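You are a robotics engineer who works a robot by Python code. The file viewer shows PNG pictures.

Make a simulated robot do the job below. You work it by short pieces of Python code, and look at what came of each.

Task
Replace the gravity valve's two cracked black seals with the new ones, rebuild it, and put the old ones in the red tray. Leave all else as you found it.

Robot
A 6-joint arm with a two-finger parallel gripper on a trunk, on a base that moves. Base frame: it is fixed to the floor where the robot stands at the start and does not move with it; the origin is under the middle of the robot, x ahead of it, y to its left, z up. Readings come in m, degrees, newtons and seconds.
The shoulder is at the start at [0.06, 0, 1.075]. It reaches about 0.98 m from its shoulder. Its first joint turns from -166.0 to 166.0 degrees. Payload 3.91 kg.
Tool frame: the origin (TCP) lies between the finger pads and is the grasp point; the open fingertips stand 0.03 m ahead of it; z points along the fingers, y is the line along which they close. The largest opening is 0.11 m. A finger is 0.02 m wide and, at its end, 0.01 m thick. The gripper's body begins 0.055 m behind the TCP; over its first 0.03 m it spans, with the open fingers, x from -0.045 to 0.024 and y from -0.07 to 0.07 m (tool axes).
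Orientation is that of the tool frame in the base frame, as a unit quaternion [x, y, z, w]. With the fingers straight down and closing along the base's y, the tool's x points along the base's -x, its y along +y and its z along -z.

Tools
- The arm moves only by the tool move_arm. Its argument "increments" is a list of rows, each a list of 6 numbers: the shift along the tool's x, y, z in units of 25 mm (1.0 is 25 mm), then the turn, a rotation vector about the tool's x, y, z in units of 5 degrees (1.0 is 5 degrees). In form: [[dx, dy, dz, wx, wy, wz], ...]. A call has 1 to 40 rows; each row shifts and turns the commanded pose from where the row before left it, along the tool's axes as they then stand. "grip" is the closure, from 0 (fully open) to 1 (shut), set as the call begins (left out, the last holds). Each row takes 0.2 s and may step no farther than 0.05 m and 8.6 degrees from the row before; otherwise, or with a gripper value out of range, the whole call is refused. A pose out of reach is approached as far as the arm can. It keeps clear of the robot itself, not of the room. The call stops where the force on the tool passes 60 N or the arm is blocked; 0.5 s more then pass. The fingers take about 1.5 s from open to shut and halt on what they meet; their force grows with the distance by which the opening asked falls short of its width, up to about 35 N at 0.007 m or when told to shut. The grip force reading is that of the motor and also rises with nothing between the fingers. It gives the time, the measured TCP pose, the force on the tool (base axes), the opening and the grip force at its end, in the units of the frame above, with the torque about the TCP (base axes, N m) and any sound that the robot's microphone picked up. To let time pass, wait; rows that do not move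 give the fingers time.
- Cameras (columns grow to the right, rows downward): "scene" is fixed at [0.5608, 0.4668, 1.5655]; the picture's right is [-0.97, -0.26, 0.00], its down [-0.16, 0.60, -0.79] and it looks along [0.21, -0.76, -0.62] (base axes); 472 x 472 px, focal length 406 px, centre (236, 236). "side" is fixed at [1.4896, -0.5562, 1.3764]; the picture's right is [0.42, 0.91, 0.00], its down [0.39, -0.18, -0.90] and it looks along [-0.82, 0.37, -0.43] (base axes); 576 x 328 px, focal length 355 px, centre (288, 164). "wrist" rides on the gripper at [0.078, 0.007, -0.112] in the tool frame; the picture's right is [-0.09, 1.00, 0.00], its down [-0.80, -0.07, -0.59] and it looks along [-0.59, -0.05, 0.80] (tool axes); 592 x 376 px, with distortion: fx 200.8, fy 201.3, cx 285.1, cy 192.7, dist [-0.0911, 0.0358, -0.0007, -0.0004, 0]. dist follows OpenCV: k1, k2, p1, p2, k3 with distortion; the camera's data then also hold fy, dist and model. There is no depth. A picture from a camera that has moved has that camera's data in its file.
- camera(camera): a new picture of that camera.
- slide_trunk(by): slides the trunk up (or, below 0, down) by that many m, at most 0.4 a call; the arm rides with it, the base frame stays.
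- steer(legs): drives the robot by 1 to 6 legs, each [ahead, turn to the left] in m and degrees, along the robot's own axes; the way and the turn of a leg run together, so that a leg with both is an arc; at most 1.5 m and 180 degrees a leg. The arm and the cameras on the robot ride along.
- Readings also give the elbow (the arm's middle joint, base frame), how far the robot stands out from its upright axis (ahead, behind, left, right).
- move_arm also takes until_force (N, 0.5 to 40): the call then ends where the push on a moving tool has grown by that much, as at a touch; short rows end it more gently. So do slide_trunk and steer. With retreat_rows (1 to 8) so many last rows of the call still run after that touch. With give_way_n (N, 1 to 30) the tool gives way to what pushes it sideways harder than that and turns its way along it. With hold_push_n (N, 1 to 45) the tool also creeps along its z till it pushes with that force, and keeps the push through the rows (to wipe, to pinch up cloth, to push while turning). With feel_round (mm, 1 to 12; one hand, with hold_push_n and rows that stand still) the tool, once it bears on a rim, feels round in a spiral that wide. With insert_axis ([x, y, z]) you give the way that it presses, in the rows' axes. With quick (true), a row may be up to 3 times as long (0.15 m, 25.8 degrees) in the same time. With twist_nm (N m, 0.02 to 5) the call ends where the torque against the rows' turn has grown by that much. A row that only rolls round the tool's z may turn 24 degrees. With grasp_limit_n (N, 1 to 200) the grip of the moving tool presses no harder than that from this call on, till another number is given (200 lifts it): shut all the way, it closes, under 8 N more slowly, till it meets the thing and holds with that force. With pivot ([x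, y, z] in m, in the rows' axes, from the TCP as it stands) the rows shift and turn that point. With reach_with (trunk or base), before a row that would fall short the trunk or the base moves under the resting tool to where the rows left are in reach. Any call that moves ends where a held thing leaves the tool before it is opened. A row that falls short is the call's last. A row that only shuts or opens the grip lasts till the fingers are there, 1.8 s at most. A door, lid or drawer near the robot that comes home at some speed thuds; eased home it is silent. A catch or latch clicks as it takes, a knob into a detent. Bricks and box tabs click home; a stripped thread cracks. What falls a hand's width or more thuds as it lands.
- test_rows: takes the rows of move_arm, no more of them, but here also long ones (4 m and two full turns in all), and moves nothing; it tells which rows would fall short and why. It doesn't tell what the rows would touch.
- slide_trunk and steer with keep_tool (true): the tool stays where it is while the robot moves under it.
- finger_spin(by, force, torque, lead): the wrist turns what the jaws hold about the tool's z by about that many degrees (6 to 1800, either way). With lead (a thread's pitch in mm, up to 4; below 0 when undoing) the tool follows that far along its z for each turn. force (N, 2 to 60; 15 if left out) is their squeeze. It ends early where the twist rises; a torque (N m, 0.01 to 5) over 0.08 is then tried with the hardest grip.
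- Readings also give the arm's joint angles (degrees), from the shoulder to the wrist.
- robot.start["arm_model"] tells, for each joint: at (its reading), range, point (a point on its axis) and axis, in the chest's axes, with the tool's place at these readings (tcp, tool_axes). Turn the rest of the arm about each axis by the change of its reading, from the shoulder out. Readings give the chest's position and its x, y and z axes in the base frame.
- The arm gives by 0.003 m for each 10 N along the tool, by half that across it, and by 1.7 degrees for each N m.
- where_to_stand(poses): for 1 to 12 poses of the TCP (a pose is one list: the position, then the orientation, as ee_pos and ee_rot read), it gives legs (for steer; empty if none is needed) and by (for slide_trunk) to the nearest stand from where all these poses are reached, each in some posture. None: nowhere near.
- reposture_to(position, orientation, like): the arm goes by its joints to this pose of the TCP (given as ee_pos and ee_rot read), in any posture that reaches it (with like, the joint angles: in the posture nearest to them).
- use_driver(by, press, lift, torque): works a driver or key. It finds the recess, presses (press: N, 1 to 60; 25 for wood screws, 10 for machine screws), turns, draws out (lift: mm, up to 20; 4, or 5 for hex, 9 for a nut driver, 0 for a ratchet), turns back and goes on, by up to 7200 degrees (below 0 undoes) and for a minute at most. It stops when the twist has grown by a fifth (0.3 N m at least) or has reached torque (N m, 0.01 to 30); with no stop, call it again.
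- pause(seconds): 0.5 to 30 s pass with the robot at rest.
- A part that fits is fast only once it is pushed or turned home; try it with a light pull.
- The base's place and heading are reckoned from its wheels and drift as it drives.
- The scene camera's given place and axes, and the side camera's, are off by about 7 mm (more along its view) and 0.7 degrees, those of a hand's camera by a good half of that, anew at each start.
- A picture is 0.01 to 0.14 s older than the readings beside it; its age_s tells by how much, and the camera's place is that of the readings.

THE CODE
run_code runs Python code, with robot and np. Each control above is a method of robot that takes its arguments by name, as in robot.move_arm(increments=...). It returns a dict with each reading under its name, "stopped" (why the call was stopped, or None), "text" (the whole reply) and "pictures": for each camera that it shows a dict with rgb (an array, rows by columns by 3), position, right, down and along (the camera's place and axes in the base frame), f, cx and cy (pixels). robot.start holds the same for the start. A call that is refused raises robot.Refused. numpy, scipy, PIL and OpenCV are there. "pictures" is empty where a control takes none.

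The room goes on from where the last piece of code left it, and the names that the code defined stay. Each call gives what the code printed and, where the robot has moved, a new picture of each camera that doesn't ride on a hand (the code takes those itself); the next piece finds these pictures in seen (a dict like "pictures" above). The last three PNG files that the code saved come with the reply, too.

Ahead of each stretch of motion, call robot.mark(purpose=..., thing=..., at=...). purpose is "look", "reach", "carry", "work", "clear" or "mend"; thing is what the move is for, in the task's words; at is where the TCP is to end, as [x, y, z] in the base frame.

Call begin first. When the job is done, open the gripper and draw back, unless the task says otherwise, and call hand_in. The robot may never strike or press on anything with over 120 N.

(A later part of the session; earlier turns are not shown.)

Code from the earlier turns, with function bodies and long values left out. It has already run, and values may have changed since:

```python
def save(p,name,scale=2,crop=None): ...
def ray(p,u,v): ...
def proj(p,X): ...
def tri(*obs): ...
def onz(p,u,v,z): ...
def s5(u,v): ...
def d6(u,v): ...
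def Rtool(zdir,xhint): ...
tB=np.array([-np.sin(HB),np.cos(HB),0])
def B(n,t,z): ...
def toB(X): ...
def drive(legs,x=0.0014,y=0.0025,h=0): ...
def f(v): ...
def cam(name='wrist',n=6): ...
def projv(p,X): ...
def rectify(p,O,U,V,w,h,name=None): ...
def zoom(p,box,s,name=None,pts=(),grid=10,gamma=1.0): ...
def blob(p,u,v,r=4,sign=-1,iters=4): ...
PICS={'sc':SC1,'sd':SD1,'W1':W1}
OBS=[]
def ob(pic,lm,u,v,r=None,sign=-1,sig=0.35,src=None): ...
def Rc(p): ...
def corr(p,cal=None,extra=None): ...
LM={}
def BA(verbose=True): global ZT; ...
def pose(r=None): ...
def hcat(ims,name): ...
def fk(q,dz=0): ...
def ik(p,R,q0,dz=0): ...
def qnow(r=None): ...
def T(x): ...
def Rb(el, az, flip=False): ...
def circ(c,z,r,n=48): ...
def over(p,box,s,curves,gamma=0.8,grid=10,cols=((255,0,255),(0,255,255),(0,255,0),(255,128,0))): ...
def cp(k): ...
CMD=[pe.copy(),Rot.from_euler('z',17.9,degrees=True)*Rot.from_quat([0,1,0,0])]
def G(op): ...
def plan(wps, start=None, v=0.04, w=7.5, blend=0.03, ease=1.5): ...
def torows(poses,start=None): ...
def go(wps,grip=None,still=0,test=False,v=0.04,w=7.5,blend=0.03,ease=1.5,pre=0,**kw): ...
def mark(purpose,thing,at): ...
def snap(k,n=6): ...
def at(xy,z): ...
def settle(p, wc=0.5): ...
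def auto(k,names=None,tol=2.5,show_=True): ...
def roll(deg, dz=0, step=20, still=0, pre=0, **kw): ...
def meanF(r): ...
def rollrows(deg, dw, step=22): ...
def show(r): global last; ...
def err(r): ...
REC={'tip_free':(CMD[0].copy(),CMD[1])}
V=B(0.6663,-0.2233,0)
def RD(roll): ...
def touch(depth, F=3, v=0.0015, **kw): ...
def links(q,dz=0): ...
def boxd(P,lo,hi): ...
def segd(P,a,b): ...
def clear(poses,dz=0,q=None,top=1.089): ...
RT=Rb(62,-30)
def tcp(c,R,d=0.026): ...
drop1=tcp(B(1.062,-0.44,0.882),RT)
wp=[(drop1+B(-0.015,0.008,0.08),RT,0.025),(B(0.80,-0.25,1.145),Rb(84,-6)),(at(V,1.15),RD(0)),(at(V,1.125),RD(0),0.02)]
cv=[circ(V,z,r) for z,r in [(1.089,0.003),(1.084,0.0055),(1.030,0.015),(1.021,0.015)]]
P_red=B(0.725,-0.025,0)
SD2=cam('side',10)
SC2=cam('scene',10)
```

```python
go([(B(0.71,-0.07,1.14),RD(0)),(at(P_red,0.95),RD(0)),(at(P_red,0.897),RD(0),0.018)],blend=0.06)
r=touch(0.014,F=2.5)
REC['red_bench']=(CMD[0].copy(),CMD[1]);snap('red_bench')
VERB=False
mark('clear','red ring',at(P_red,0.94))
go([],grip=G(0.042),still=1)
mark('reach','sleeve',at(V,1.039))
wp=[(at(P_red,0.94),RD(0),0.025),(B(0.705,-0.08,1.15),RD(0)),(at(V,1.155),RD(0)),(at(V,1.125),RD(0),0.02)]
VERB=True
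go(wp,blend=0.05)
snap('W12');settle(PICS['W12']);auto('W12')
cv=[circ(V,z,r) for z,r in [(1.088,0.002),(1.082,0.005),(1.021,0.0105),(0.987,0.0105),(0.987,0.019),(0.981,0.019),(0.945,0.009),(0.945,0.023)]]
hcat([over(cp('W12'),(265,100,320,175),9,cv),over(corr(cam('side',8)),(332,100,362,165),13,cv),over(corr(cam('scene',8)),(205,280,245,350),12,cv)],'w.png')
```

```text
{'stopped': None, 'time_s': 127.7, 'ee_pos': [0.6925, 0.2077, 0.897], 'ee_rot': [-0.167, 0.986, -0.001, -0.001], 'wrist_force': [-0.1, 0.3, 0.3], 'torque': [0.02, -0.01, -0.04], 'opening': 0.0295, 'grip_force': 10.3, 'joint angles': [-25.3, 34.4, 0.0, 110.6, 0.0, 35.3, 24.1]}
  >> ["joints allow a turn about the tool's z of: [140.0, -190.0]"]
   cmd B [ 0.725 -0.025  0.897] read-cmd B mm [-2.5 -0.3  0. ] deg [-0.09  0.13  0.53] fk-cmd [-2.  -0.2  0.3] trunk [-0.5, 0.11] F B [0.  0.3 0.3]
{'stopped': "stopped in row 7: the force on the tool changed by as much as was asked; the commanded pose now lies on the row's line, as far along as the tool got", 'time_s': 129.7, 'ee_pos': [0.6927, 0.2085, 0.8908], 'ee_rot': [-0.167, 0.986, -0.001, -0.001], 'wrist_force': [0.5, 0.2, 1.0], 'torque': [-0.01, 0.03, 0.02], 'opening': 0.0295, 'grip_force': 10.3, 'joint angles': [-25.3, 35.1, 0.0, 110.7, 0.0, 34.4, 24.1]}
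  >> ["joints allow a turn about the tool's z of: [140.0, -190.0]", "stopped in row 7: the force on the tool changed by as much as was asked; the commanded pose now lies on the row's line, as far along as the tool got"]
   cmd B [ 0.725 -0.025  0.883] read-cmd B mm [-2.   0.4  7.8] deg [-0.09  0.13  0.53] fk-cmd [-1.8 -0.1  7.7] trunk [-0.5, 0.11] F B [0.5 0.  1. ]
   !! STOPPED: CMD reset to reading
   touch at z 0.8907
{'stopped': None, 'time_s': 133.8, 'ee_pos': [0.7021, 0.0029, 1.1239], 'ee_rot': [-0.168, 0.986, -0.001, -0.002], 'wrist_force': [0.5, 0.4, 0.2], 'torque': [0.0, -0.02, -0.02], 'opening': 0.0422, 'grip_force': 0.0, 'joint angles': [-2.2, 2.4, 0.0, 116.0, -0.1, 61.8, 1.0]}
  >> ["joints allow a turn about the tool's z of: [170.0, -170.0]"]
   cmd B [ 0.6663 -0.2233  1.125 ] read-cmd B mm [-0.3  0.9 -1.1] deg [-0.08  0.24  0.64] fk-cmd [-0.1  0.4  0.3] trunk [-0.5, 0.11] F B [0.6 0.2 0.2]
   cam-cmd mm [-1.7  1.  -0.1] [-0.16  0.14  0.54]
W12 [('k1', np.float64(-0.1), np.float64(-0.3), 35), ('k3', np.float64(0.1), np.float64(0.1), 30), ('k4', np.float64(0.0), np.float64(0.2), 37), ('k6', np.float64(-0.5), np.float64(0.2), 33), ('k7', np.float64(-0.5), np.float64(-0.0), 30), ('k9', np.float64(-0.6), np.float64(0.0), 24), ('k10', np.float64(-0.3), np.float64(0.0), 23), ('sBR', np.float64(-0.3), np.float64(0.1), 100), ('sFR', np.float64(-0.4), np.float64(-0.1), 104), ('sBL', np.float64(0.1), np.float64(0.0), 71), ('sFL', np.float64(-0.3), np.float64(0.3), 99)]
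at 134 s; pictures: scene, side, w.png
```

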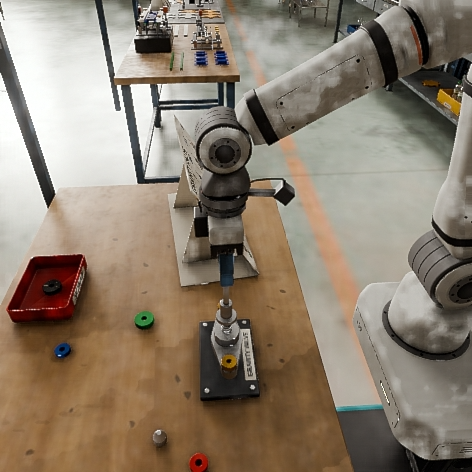

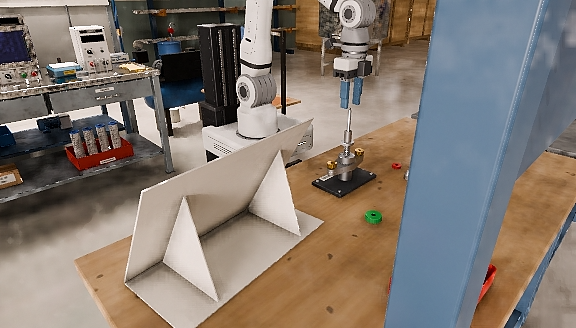

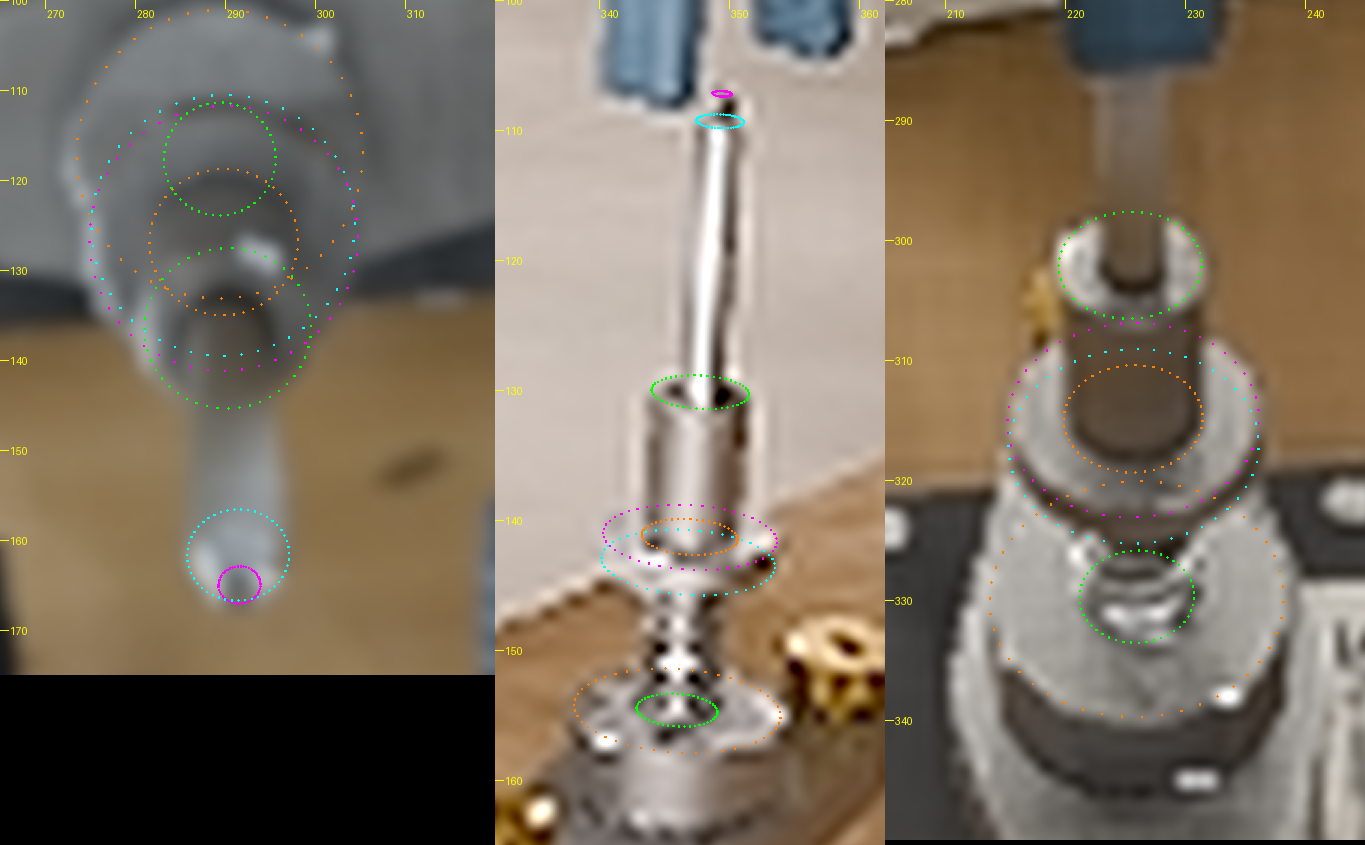

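```python
go([(at(V,1.039),RD(0))],v=0.02,grip=G(0.036))
r=go([],grip=1.0,still=3,grasp_limit_n=18)
REC['sleeve_on']=(CMD[0].copy(),CMD[1]);snap('sleeve_on')
P_slv=B(0.715,0.055,0)
mark('carry','sleeve (off the stem, to the bench)',at(P_slv,0.916))
r=go([(at(V,1.162),RD(0))],v=0.006,until_force=8)
snap('sleeve_up');SD2=cam('side',10);SC2=cam('scene',10)
hcat([zoom(PICS['sleeve_up'],(250,100,335,200),7,gamma=0.7),zoom(SD2,(332,85,367,165),10),zoom(SC2,(203,255,248,345),9)],'w.png')
```

```text
{'stopped': None, 'time_s': 135.5, 'ee_pos': [0.7037, 0.0023, 1.04], 'ee_rot': [-0.163, 0.987, -0.002, -0.001], 'wrist_force': [0.1, -0.1, 0.3], 'torque': [0.04, -0.02, -0.02], 'opening': 0.0362, 'grip_force': 0.0, 'joint angles': [-2.1, 8.8, 0.0, 123.3, -0.1, 48.1, 1.5]}
  >> ["joints allow a turn about the tool's z of: [170.0, -170.0]"]
   cmd B [ 0.6663 -0.2233  1.039 ] read-cmd B mm [ 1.  -0.1  1. ] deg [-0.21  0.15  0.06] fk-cmd [ 0.4 -0.3  0.5] trunk [-0.5, 0.11] F B [ 0.1 -0.1  0.3]
{'stopped': None, 'time_s': 137.0, 'ee_pos': [0.7038, 0.0024, 1.0396], 'ee_rot': [-0.163, 0.987, -0.002, -0.001], 'wrist_force': [-0.7, -0.7, 0.5], 'torque': [0.0, -0.01, 0.0], 'opening': 0.0214, 'grip_force': 16.7, 'joint angles': [-2.2, 8.9, 0.0, 123.3, -0.1, 48.0, 1.5]}
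  >> ['mean force: [0.16, -0.12, 0.09]', "joints allow a turn about the tool's z of: [170.0, -170.0]"]
   cmd B [ 0.6663 -0.2233  1.039 ] read-cmd B mm [ 1.1 -0.1  0.6] deg [-0.21  0.15  0.06] fk-cmd [ 0.6  0.5 -0.3] trunk [-0.5, 0.11] F B [-0.9 -0.4  0.5]
{'stopped': None, 'time_s': 142.5, 'ee_pos': [0.7019, 0.0026, 1.1616], 'ee_rot': [-0.163, 0.987, -0.002, -0.001], 'wrist_force': [0.7, 0.7, -1.8], 'torque': [-0.01, 0.01, 0.0], 'opening': 0.0214, 'grip_force': 16.2, 'joint angles': [-2.1, 0.6, 0.0, 112.1, -0.1, 67.5, 1.4]}
  >> ["joints allow a turn about the tool's z of: [170.0, -170.0]"]
   cmd B [ 0.6663 -0.2233  1.162 ] read-cmd B mm [-0.6  0.7 -0.4] deg [-0.21  0.15  0.06] fk-cmd [-0.2 -0.3 -0.4] trunk [-0.5, 0.11] F B [ 0.9  0.4 -1.8]
at 143 s; pictures: scene, side, w.png
```

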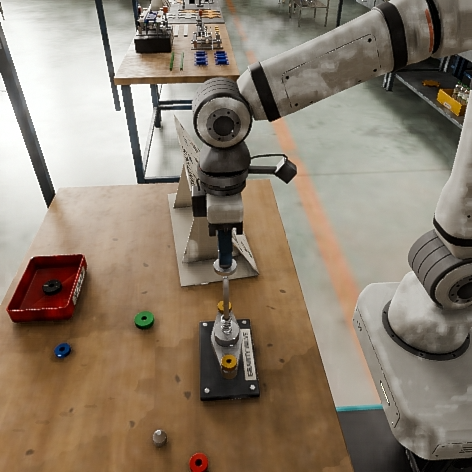

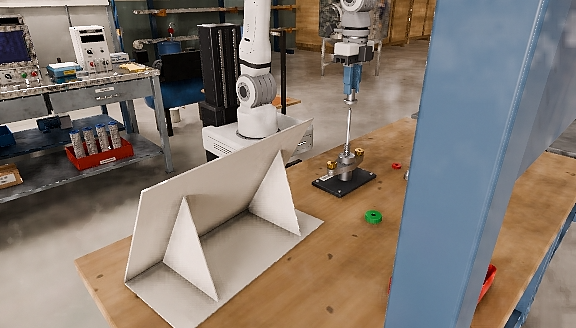

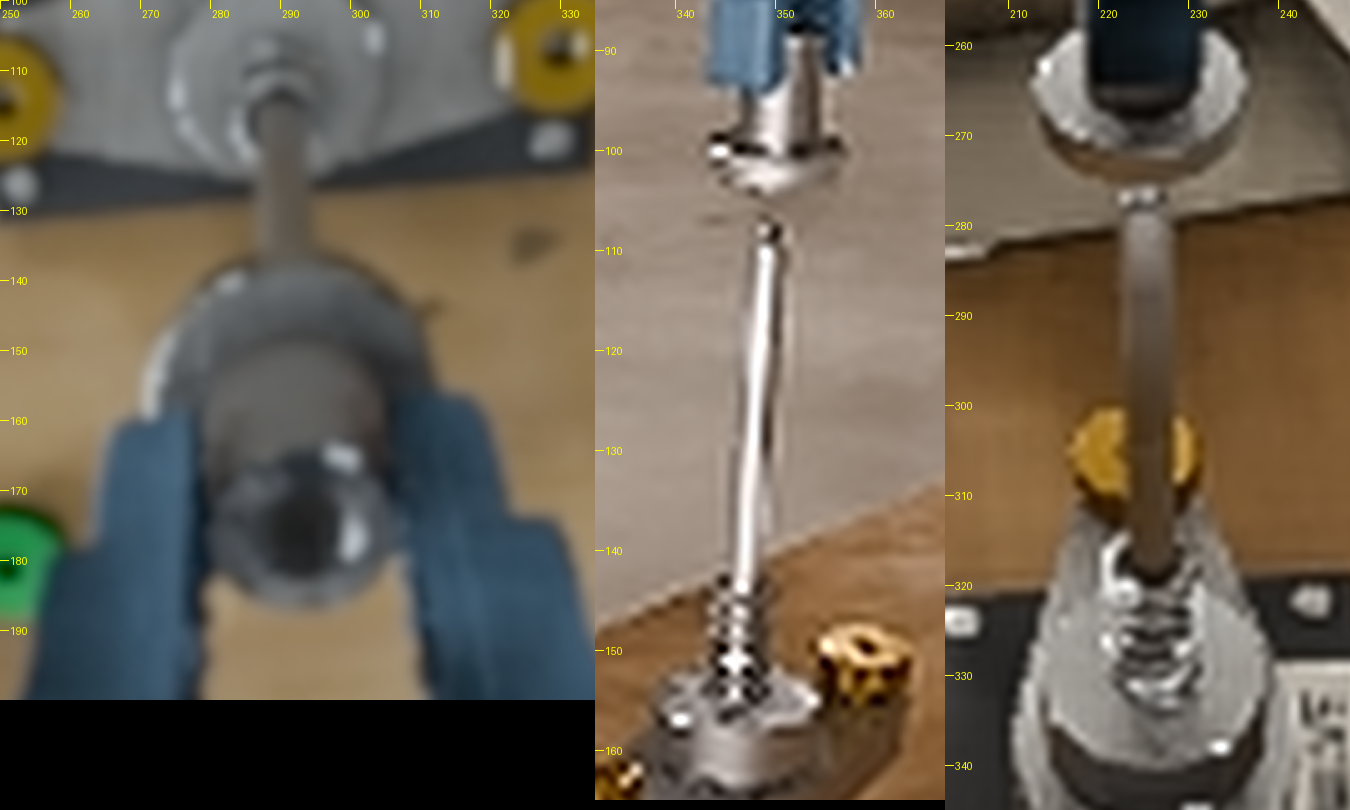

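```python
go([(B(0.70,-0.02,1.165),RD(0)),(at(P_slv,0.98),RD(0)),(at(P_slv,0.925),RD(0),0.018)],blend=0.06)
r=touch(0.018,F=2.5)
REC['sleeve_bench']=(CMD[0].copy(),CMD[1]);snap('sleeve_bench')
for el,az in[(47,-45),(47,-50),(47,-55),(45,-60)]:
    RS=Rb(el,az);print(el,az)
    clear([(tcp(at(V,z),RS,0.02),RS) for z in(1.14,1.1,1.05,1.0,0.968,0.94,0.925)],q=np.array([-22,-9,130,-51,52,97.]))
```

```text
{'stopped': None, 'time_s': 145.9, 'ee_pos': [0.6586, 0.2814, 0.9235], 'ee_rot': [-0.163, 0.987, -0.002, -0.001], 'wrist_force': [0.8, 0.4, -2.1], 'torque': [0.03, -0.01, 0.02], 'opening': 0.0214, 'grip_force': 16.4, 'joint angles': [-33.7, 34.6, 0.0, 104.2, 0.0, 41.4, 32.9]}
  >> ["joints allow a turn about the tool's z of: [140.0, -200.0]"]
   cmd B [0.715 0.055 0.925] read-cmd B mm [-0.9  0.4 -1.5] deg [-0.21  0.15  0.06] fk-cmd [-1.7  0.5 -0.7] trunk [-0.5, 0.11] F B [ 0.9  0.1 -2.1]
{'stopped': "stopped in row 8: the force on the tool changed by as much as was asked; the commanded pose now lies on the row's line, as far along as the tool got", 'time_s': 147.9, 'ee_pos': [0.6592, 0.2817, 0.9162], 'ee_rot': [-0.163, 0.987, -0.002, -0.001], 'wrist_force': [-0.1, 0.1, -1.9], 'torque': [0.02, 0.03, 0.0], 'opening': 0.0214, 'grip_force': 16.4, 'joint angles': [-33.6, 35.4, 0.0, 104.4, 0.0, 40.5, 32.9]}
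  >> ["joints allow a turn about the tool's z of: [140.0, -200.0]", "stopped in row 8: the force on the tool changed by as much as was asked; the commanded pose now lies on the row's line, as far along as the tool got"]
   cmd B [0.715 0.055 0.907] read-cmd B mm [-0.3  0.5  9.2] deg [-0.21  0.15  0.06] fk-cmd [-1.7 -0.6  8.9] trunk [-0.5, 0.11] F B [-0.1  0.1 -1.9]
   !! STOPPED: CMD reset to reading
   touch at z 0.916
47 -45
  n 7 stem mm {'upper': 289, 'fore': 93, 'wrist': 63, 'body': 27, 'box': 15, 'cam': 97} sign 205 body ikerr 0 qmin [-23.  -8. 131. -95.  39. 100.] qmax [-23.  21. 144. -53.  52. 157.] dq [ 0.  7.  4. 10.  5. 14.]
47 -50
  n 7 stem mm {'upper': 287, 'fore': 94, 'wrist': 63, 'body': 27, 'box': 15, 'cam': 97} sign 212 body ikerr 0 qmin [-24.  -6. 130. -88.  41. 104.] qmax [-24.  22. 142. -52.  55. 155.] dq [ 0.  6.  4.  9.  4. 12.]
47 -55
  n 7 stem mm {'upper': 287, 'fore': 90, 'wrist': 63, 'body': 27, 'box': 15, 'cam': 97} sign 218 body ikerr 0 qmin [-24.  -4. 128. -82.  43. 107.] qmax [-24.  22. 140. -51.  59. 153.] dq [ 0.  7.  4.  7.  5. 11.]
45 -60
  n 7 stem mm {'upper': 282, 'fore': 100, 'wrist': 67, 'body': 30, 'box': 18, 'cam': 100} sign 227 body ikerr 0 qmin [-26.  -2. 126. -77.  46. 113.] qmax [-26.  24. 138. -52.  63. 155.] dq [ 0.  6.  4.  6.  5. 10.]
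at 148 s; pictures: scene, side
```

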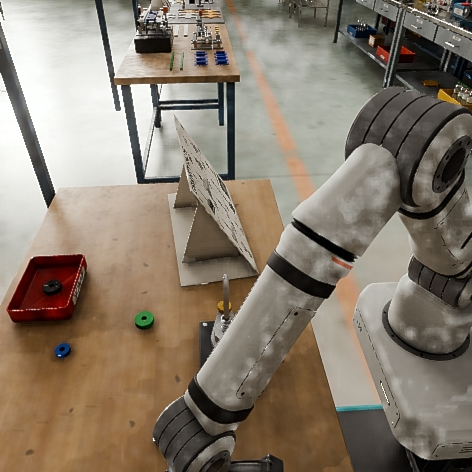

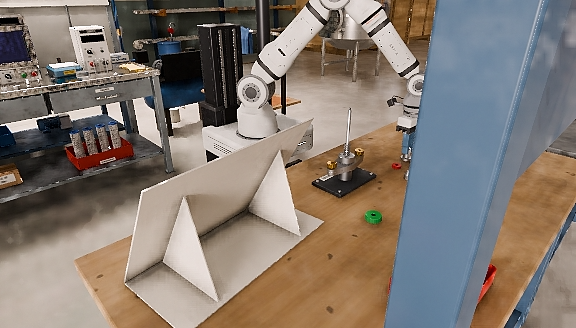

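```python
VERB=False
go([(CMD[0]-[0,0,0.0006],CMD[1])]);REC['sleeve_bench']=(CMD[0].copy(),CMD[1])
mark('clear','sleeve',at(P_slv,0.96))
go([],grip=G(0.036),still=1)
RS=Rb(47,-50);zS=RS.apply([0,0,1])
g_spr=tcp(at(V,0.968),RS,0.02)
mark('reach','spring',g_spr)
wp=[(at(P_slv,0.97),RD(0),0.025),(g_spr-0.10*zS+B(0.02,0.02,-0.01),RS),(g_spr-0.045*zS,RS,0.02)]
clear(plan(wp,blend=0.04))
VERB=True
go(wp,blend=0.04)
snap('W13');settle(PICS['W13']);auto('W13')
cv=[circ(V,z,r) for z,r in [(0.980,0.0085),(0.945,0.0085),(0.945,0.023),(0.929,0.023),(1.0,0.005)]]+[circ(LM[n],z,0.014) for n in('nutL','nutR') for z in(0.941,0.928)]
over(cp('W13'),(170,20,420,230),5,cv).save('w.png')
```

```text
n 15 stem mm {'upper': 258, 'fore': 138, 'wrist': 96, 'body': 58, 'box': 46, 'cam': 128} sign 248 body ikerr 0 qmin [-36.   7. 104. -69.  39.  33.] qmax [-29.  35. 141.  -0.  50. 136.] dq [ 3.  4.  5.  8.  3. 12.]
{'stopped': None, 'time_s': 152.5, 'ee_pos': [0.6647, 0.0243, 1.0145], 'ee_rot': [0.248, 0.897, -0.099, 0.353], 'wrist_force': [0.6, 0.7, 0.1], 'torque': [0.02, -0.01, -0.01], 'opening': 0.0357, 'grip_force': 0.0, 'joint angles': [-29.0, 8.4, 0.0, 141.1, -69.4, 45.5, 135.6]}
  >> ["joints allow a turn about the tool's z of: [30.0, -300.0]"]
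   cmd B [ 0.6378 -0.1893  1.0155] read-cmd B mm [-0.4 -0.8 -1. ] deg [-0.09  0.11  0.33] fk-cmd [-0.2 -0.7  0. ] trunk [-0.5, 0.11] F B [0.8 0.5 0.1]
   cam-cmd mm [-1.  -0.7  0.3] [-0.22  0.17  0.17]
W13 [('k1', np.float64(1.4), np.float64(1.0), 29), ('k8', np.float64(0.7), np.float64(2.0), 24), ('k13', np.float64(0.1), np.float64(1.6), 17), ('k14', np.float64(2.3), np.float64(0.5), 30)]
at 152 s; pictures: scene, side, w.png
```

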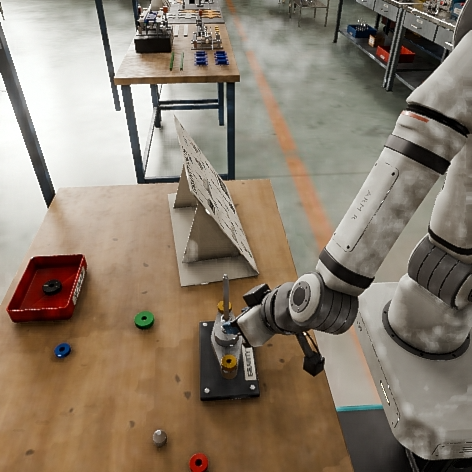

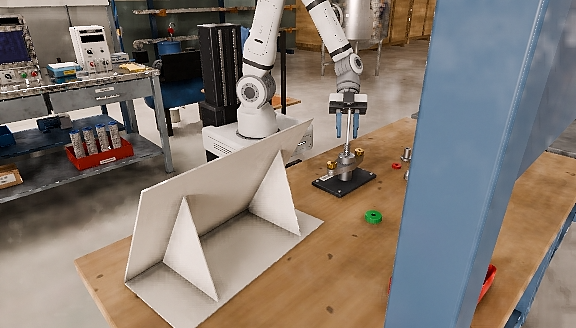

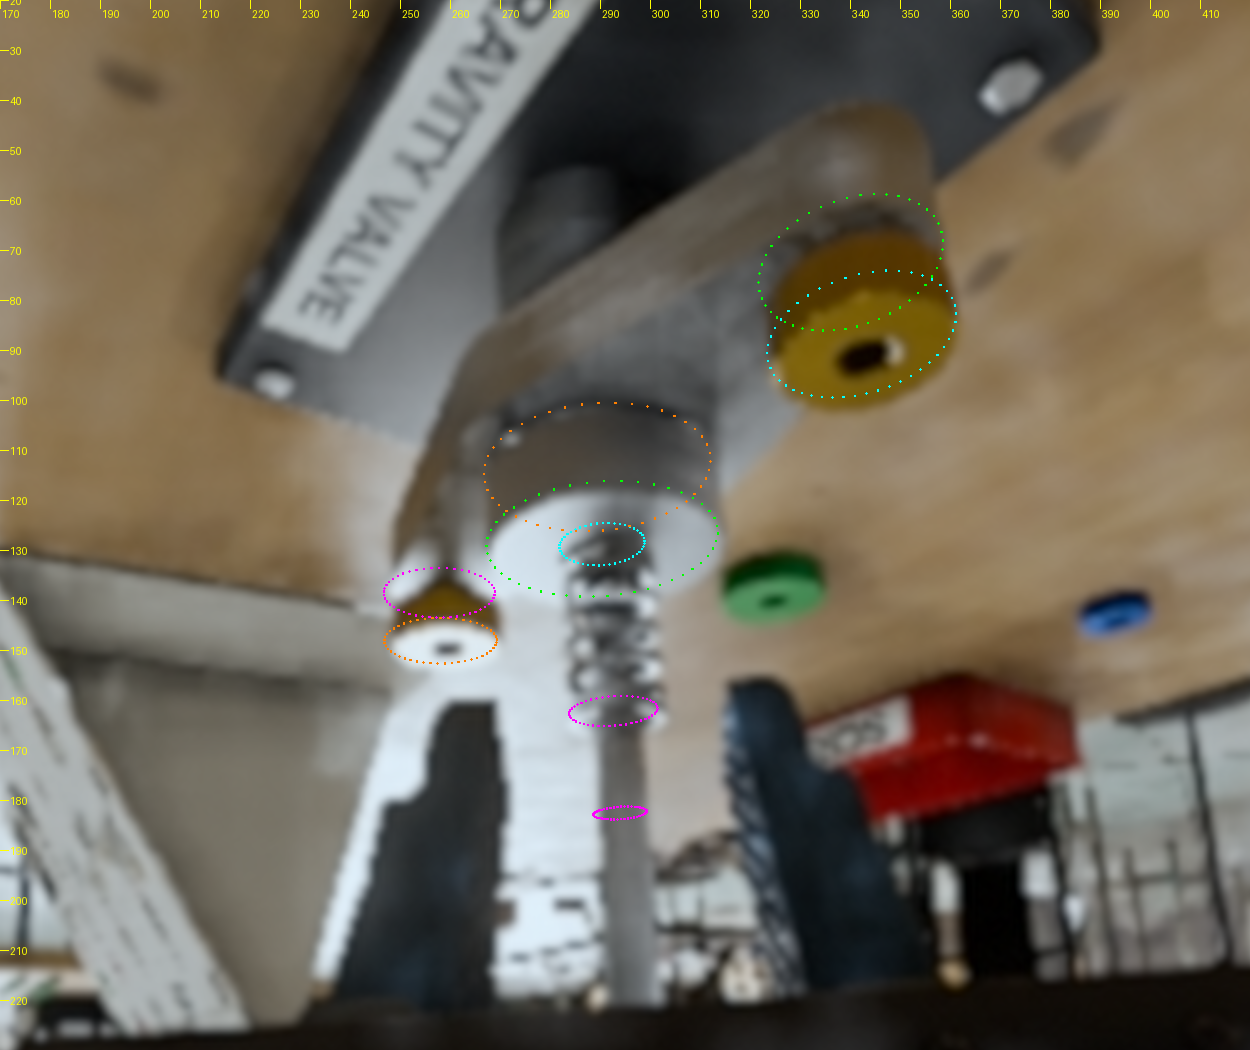

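```python
ob('W13','nutL',343.3,90.6,sig=0.5);ob('W13','nutR',259.3,149.7,sig=0.4);ob('W13','sBL',372.2,37,sig=1.2);ob('W13','sFR',225,96.7,sig=0.8);ob('W13','green',324.8,140,sig=0.5);ob('W13','blue',393.3,143.7,sig=0.5)
OBS[:]=[o for o in OBS if not(o[0]=='W13' and o[1] in('k8','k14','k13','k1'))]
ob('W13','k3',195.7,36.5,8,-1,0.6);ob('W13','k7',384.5,47,sig=1.0);ob('W13','k6',367.5,74.5,6,-1,0.6)
ob('sc','nutR',223.6,305.5,sig=0.8)
BA()
cv=[circ(V,z,r) for z,r in [(0.982,0.0085),(0.947,0.0085),(0.947,0.023),(0.929,0.023),(1.0,0.005)]]+[circ(LM[n],z,0.014) for n in('nutL','nutR') for z in(LM[n][2],LM[n][2]-0.011)]
over(cp('W13'),(230,30,380,200),7,cv).save('w.png')
```

```text
cost 34.9 n 415 ZT 0.8594 0.0009
{'w': [-6.0, -0.9, -5.6, -0.9, -3.1, -4.0], 'sc': [1.0, 4.0, 12.0, -4.7, 7.6, 5.3], 'sd': [1.7, 2.4, 2.5, -1.2, 1.4, 4.1], 'odo': [-0.1, 10.6, -4.7]} sd w [0.5 0.5 0.7 1.7 2.1 2.3]
blue [1.0303 0.0698 0.8669] B [ 0.9983 -0.2642  0.8669] sd [2.1 1.3 1.9]
green [ 0.9009 -0.0425  0.8716] B [ 0.8397 -0.3291  0.8716] sd [1.1 0.9 1.2]
nutL [0.6815 0.0634 0.9426] B [ 0.6659 -0.1584  0.9426] sd [0.5 0.5 0.7]
nutR [ 0.7234 -0.0595  0.9426] B [ 0.6662 -0.2883  0.9426] sd [0.5 0.5 0.7]
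sBL [0.7175 0.0873 0.8736] B [ 0.7076 -0.1473  0.8736] sd [0.6 0.6 1. ]
sBR [ 0.7673 -0.0578  0.8736] B [ 0.7083 -0.3008  0.8736] sd [0.6 0.5 1. ]
sFL [0.6379 0.0602 0.8736] B [ 0.6236 -0.1475  0.8736] sd [0.5 0.5 1. ]
sFR [ 0.6879 -0.0846  0.8736] B [ 0.6245 -0.3007  0.8736] sd [0.5 0.5 1. ]
signB [ 0.8615 -0.1615  0.8622] B [ 0.7642 -0.4292  0.8622] sd [1.4 1.3 1.9]
tiptop [0.7033 0.0019 1.1093] B [ 0.6668 -0.2236  1.1093] sd [0.8 0.7 1.2]
sc {'nutR': (0.6, -0.4)}
sd {}
W1 {'tiptop': (1.0, 0.2)}
W2 {}
W3 {}
W4 {'k3': (-1.5, 0.1)}
W8 {}
W9 {}
W11 {}
W12 {}
W13 {'sBL': (-0.6, -0.0), 'k7': (1.1, -1.0), 'k6': (-0.6, 0.3)}
fixed [[0.1, -0.3], [-0.0, 0.2], [-0.1, 0.3], [-0.2, -0.2]]
tool [[-0.3, 0.3], [-0.2, -0.7], [0.5, -0.1], [0.7, -0.1]]
at 152 s; pictures: w.png
```

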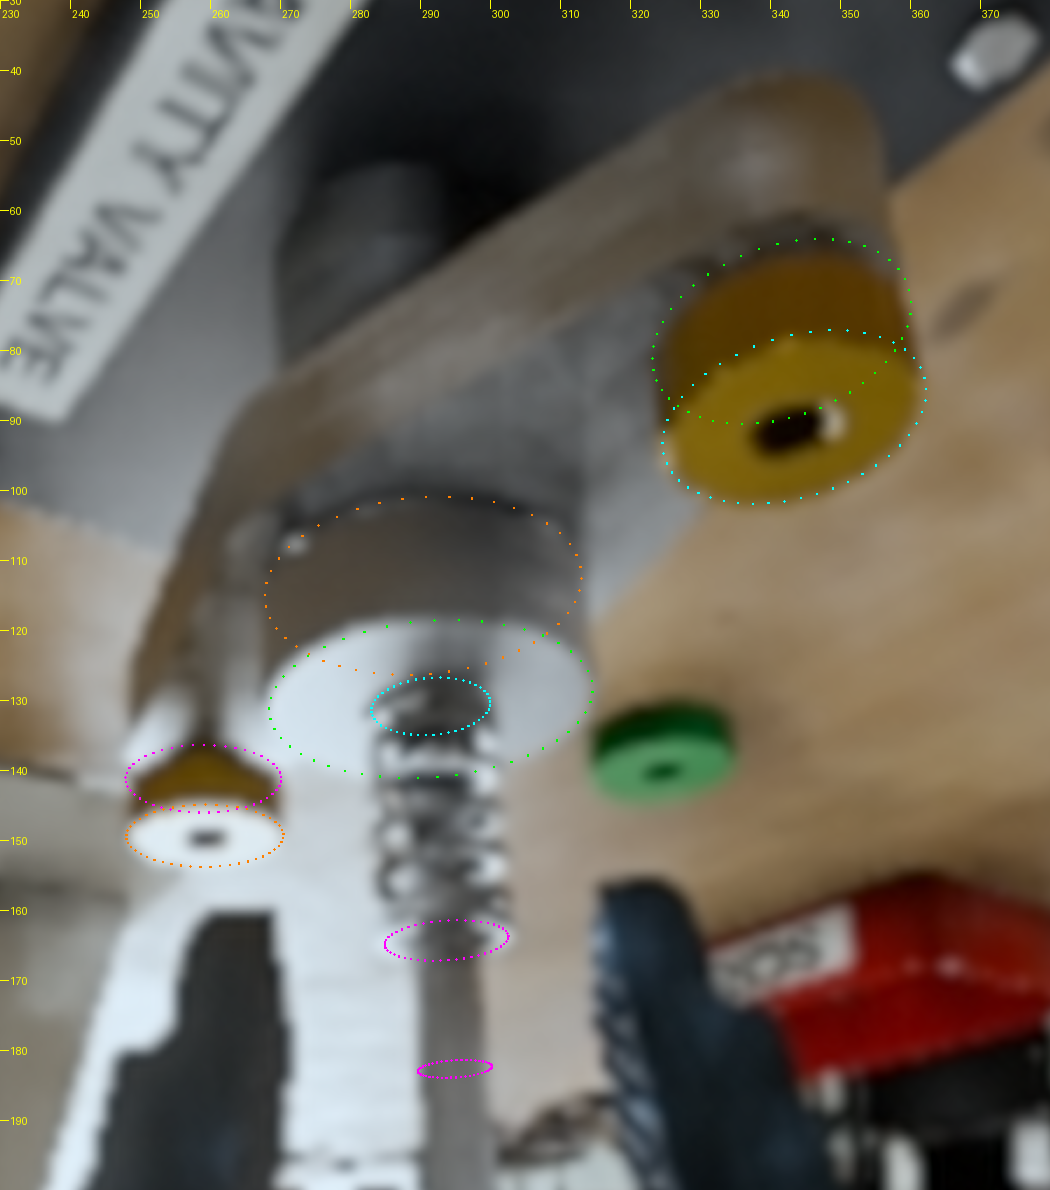

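```python
go([(g_spr,RS)],v=0.015,grip=G(0.032))
r=go([],grip=1.0,still=3,grasp_limit_n=10)
REC['spring_on']=(CMD[0].copy(),CMD[1]);snap('spring_on');settle(PICS['spring_on'])
P_spr=B(0.675,-0.07,0)
mark('carry','spring (off the stem, to the bench)',tcp(at(P_spr,0.881),RS,0.02))
r=go([(g_spr+[0,0,0.155],RS)],v=0.006,until_force=6)
snap('spring_up');settle(PICS['spring_up']);SD2=cam('side',10);SC2=cam('scene',10)
hcat([zoom(PICS['spring_on'],(260,110,325,210),7,gamma=0.7),zoom(PICS['spring_up'],(260,110,325,210),7,gamma=0.7),zoom(SD2,(335,85,365,165),9),zoom(SC2,(208,245,243,345),7)],'w.png')
```

```text
{'stopped': None, 'time_s': 153.8, 'ee_pos': [0.6911, 0.0098, 0.9826], 'ee_rot': [0.248, 0.897, -0.099, 0.353], 'wrist_force': [-0.5, 0.0, -0.3], 'torque': [0.0, -0.01, 0.01], 'opening': 0.0315, 'grip_force': 0.1, 'joint angles': [-23.8, 14.3, 0.0, 140.9, -79.1, 41.6, 142.6]}
  >> ["joints allow a turn about the tool's z of: [30.0, -310.0]"]
   cmd B [ 0.6575 -0.2129  0.9826] read-cmd B mm [ 0.2  0.6 -0. ] deg [-0.09  0.11  0.33] fk-cmd [0.6 0.5 0.7] trunk [-0.5, 0.11] F B [-0.5  0.2 -0.3]
{'stopped': None, 'time_s': 155.6, 'ee_pos': [0.6913, 0.01, 0.9821], 'ee_rot': [0.248, 0.897, -0.099, 0.353], 'wrist_force': [-0.1, 0.2, -0.4], 'torque': [0.0, 0.03, -0.01], 'opening': 0.0197, 'grip_force': 9.3, 'joint angles': [-23.8, 14.4, 0.0, 140.9, -79.2, 41.6, 142.7]}
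  >> ['mean force: [-0.03, 0.08, 0.21]', "joints allow a turn about the tool's z of: [30.0, -310.0]"]
   cmd B [ 0.6575 -0.2129  0.9826] read-cmd B mm [ 0.5  0.7 -0.5] deg [-0.09  0.11  0.33] fk-cmd [0.6 0.5 0. ] trunk [-0.5, 0.11] F B [-0.   0.2 -0.4]
   cam-cmd mm [ 1.  -0.3 -0.3] [-0.18  0.23  0.2 ]
{'stopped': None, 'time_s': 162.3, 'ee_pos': [0.6903, 0.0094, 1.1371], 'ee_rot': [0.248, 0.897, -0.099, 0.353], 'wrist_force': [0.6, 0.8, -0.3], 'torque': [0.03, 0.02, 0.03], 'opening': 0.0197, 'grip_force': 9.4, 'joint angles': [-23.9, -4.8, 0.0, 131.2, -54.1, 53.6, 106.5]}
  >> ["joints allow a turn about the tool's z of: [60.0, -280.0]"]
   cmd B [ 0.6575 -0.2129  1.1376] read-cmd B mm [-0.7  0.4 -0.5] deg [-0.09  0.11  0.33] fk-cmd [-0.3  0.8 -0.2] trunk [-0.5, 0.11] F B [ 0.8  0.6 -0.3]
   cam-cmd mm [-0.6  0.9 -0.3] [-0.2   0.13  0.32]
at 162 s; pictures: scene, side, w.png
```

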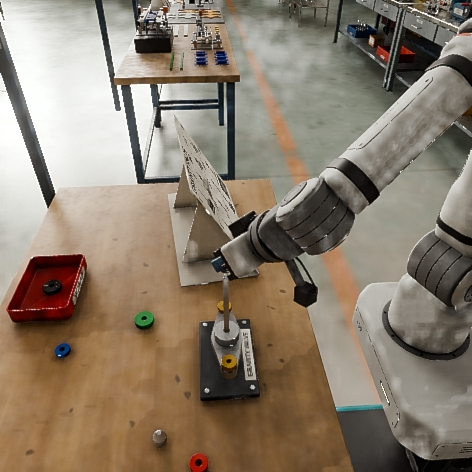

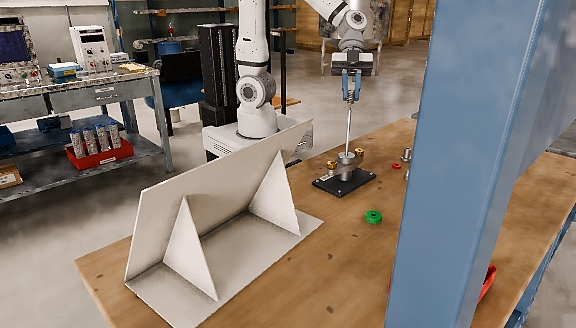

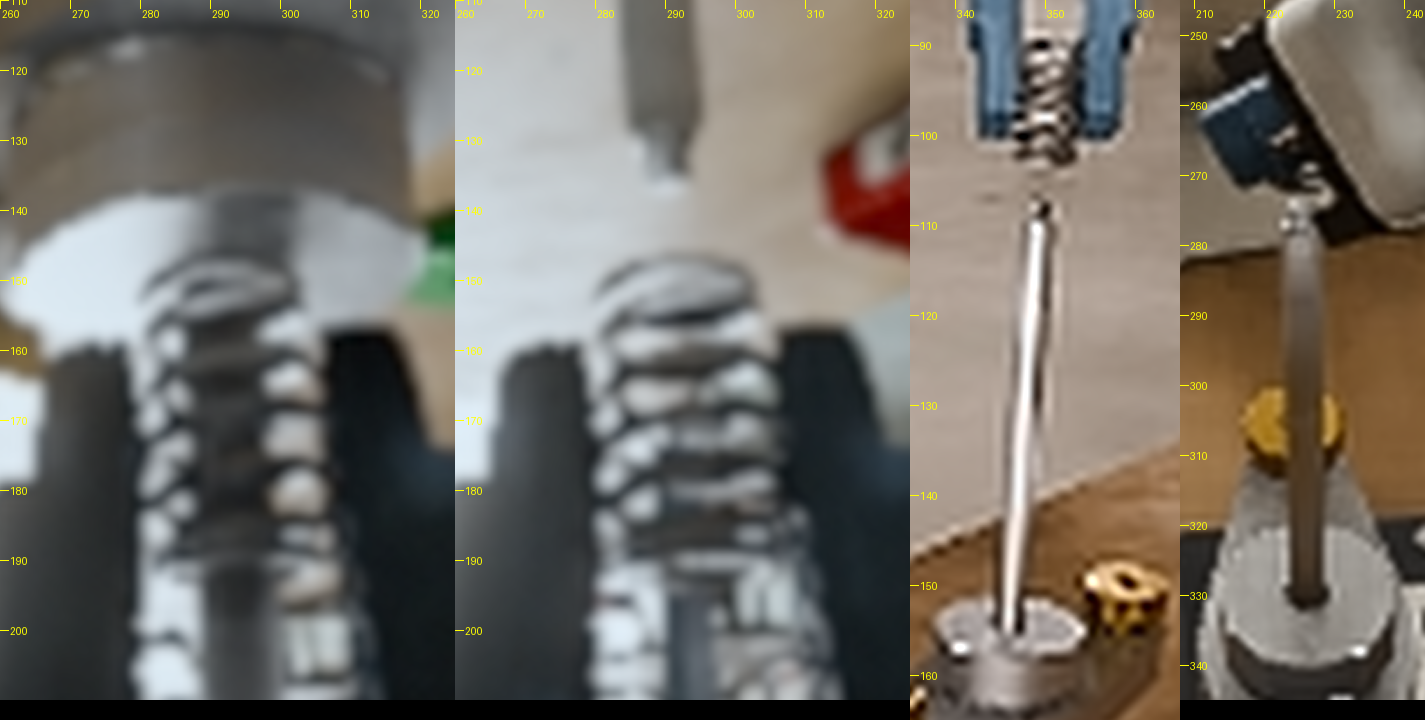

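```python
pl=tcp(at(P_spr,0.8804),RS,0.02)
wp=[(at(pl,1.14),RS),(pl+[0,0,0.05],RS),(pl+[0,0,0.007],RS,0.018)]
clear(plan(wp,blend=0.06));go(wp,blend=0.06,test=True)
go(wp,blend=0.06)
r=touch(0.013,F=2,v=0.0012)
snap('spring_bench');settle(PICS['spring_bench']);zoom(PICS['spring_bench'],(220,90,365,220),7,'w.png',gamma=0.7)
```

```text
n 13 stem mm {'upper': 276, 'fore': 198, 'wrist': 147, 'body': 101, 'box': 113, 'cam': 147} sign 255 body ikerr 0 qmin [-43.  -4. 120. -68.  47. 108.] qmax [-26.  34. 130. -49.  64. 152.] dq [5. 4. 4. 4. 4. 6.]
13 every row is in reach
{'stopped': None, 'time_s': 165.4, 'ee_pos': [0.6502, 0.1564, 0.9019], 'ee_rot': [0.248, 0.897, -0.099, 0.353], 'wrist_force': [0.5, 0.3, -0.4], 'torque': [-0.03, -0.02, 0.01], 'opening': 0.0197, 'grip_force': 9.1, 'joint angles': [-43.1, 33.7, 0.0, 126.4, -67.9, 47.4, 152.0]}
  >> ["joints allow a turn about the tool's z of: [20.0, -320.0]"]
   cmd B [ 0.6662 -0.0596  0.902 ] read-cmd B mm [-0.2 -0.8 -0.1] deg [-0.09  0.11  0.33] fk-cmd [-1.  -1.1 -0. ] trunk [-0.5, 0.11] F B [ 0.6  0.1 -0.4]
{'stopped': "stopped in row 9: the force on the tool changed by as much as was asked; the commanded pose now lies on the row's line, as far along as the tool got", 'time_s': 167.6, 'ee_pos': [0.6495, 0.1582, 0.8952], 'ee_rot': [0.248, 0.897, -0.099, 0.353], 'wrist_force': [-0.7, -0.2, 1.4], 'torque': [0.02, -0.03, -0.01], 'opening': 0.0197, 'grip_force': 8.7, 'joint angles': [-43.2, 34.8, 0.0, 126.2, -68.7, 47.0, 153.3]}
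  >> ["joints allow a turn about the tool's z of: [20.0, -320.0]", "stopped in row 9: the force on the tool changed by as much as was asked; the commanded pose now lies on the row's line, as far along as the tool got"]
   cmd B [ 0.6662 -0.0596  0.889 ] read-cmd B mm [-0.3  1.2  6.2] deg [-0.09  0.11  0.33] fk-cmd [-0.8  0.3  5.3] trunk [-0.5, 0.11] F B [-0.7  0.   1.4]
   !! STOPPED: CMD reset to reading
   touch at z 0.8948
   cam-cmd mm [-1.5  0.1 -0.7] [-0.34  0.21  0.25]
at 168 s; pictures: scene, side, w.png
```

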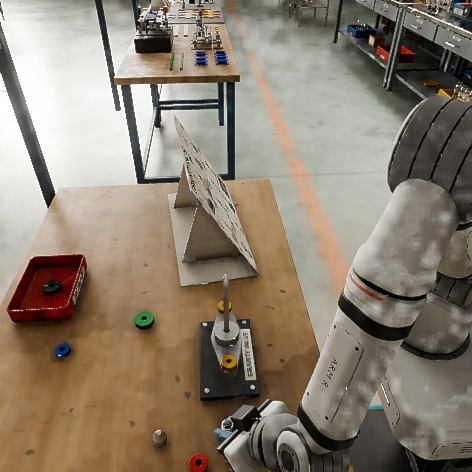

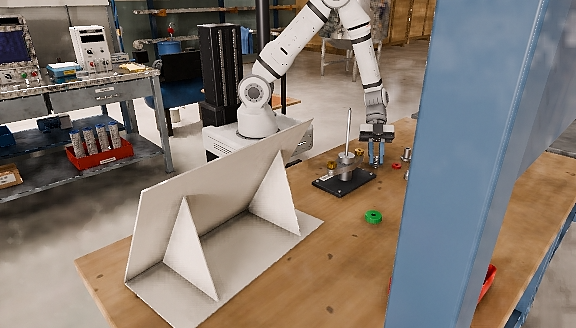

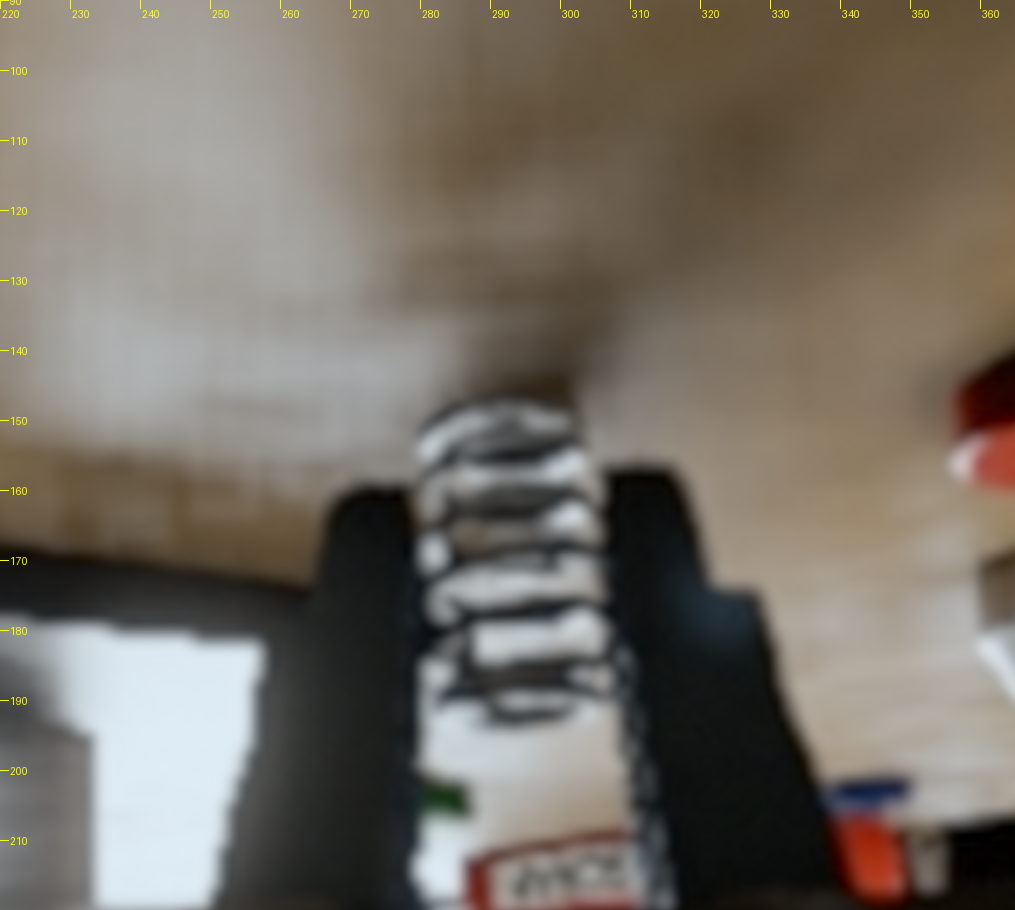

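```python
REC['spring_bench']=(CMD[0].copy(),CMD[1])
mark('clear','spring',CMD[0]-0.04*zS)
VERB=False;go([],grip=G(0.036),still=1);VERB=True
NL=at(LM['nutL'],0);NR=at(LM['nutR'],0);print(toB(NL),toB(NR))
mark('reach','left thumb nut',at(NL,0.963))
wp=[(CMD[0]-0.035*zS+[0,0,0.015],RS,0.02),(B(0.66,-0.085,1.0),RD(125)),(at(NL,0.99)+0.012*tB,RD(140),0.02)]
clear(plan(wp,blend=0.03));go(wp,blend=0.03,test=True)
```

```text
[ 0.6659 -0.1584  0.    ] [ 0.6662 -0.2883  0.    ]
  n 17 stem mm {'upper': 278, 'fore': 67, 'wrist': 41, 'body': 19, 'box': 33, 'cam': 75} sign 220 body ikerr 0 qmin [-45.  15. 121. -67.  40. 147.] qmax [-13.  34. 126.  -0.  49. 152.] dq [3. 3. 1. 6. 1. 2.]
17 every row is in reach
at 168 s; pictures: scene, side
```

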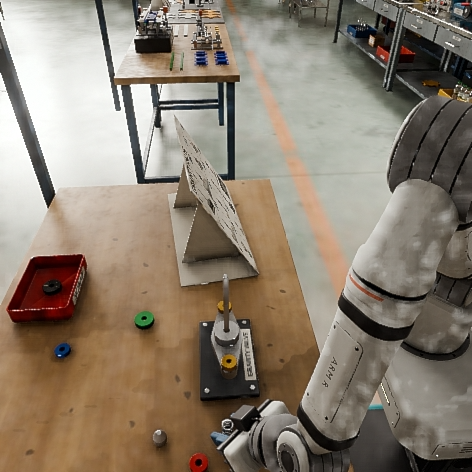

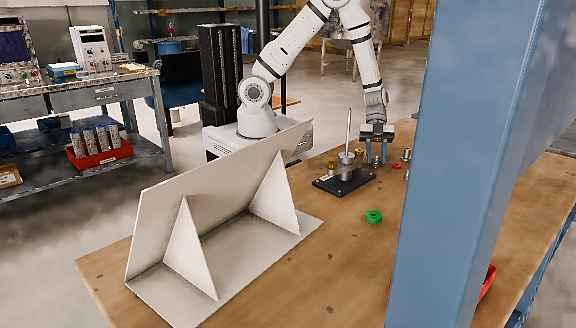

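```python
go(wp,blend=0.03)
snap('W14');settle(PICS['W14']);auto('W14');SD2=cam('side',8);SC2=cam('scene',8)
cv=[circ(NL,z,0.0135) for z in(0.9426,0.9326)]+[circ(NL,0.9426,0.0035)]
hcat([over(cp('W14'),(230,90,370,220),5.5,cv),zoom(SD2,(325,70,400,190),6)],'w.png')
```

```text
{'stopped': None, 'time_s': 172.1, 'ee_pos': [0.6767, 0.0738, 0.9893], 'ee_rot': [0.87, 0.493, 0.0, -0.001], 'wrist_force': [0.0, -0.7, 0.0], 'torque': [0.03, 0.01, -0.01], 'opening': 0.0359, 'grip_force': 0.0, 'joint angles': [-12.8, 14.6, 0.0, 125.2, 0.3, 40.3, 151.6]}
  >> ["joints allow a turn about the tool's z of: [20.0, -320.0]"]
   cmd B [ 0.6659 -0.1464  0.99  ] read-cmd B mm [-1.3 -0.6 -0.7] deg [0.11 0.02 0.38] fk-cmd [-1.2 -1.1 -0.7] trunk [-0.5, 0.11] F B [-0.2 -0.7  0. ]
   cam-cmd mm [-2.7 -2.  -1.7] [0.16 0.13 0.27]
W14 [('k3', np.float64(0.1), np.float64(-0.4), 30), ('k4', np.float64(0.2), np.float64(-0.4), 34), ('k6', np.float64(0.1), np.float64(-0.7), 32), ('k7', np.float64(0.8), np.float64(-0.9), 30), ('k10', np.float64(0.8), np.float64(-0.1), 18), ('k15', np.float64(1.2), np.float64(-0.6), 14), ('sBR', np.float64(1.1), np.float64(-0.6), 101), ('sBL', np.float64(0.1), np.float64(-0.7), 91), ('sFL', np.float64(0.1), np.float64(-0.5), 127)]
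at 172 s; pictures: scene, side, w.png
```

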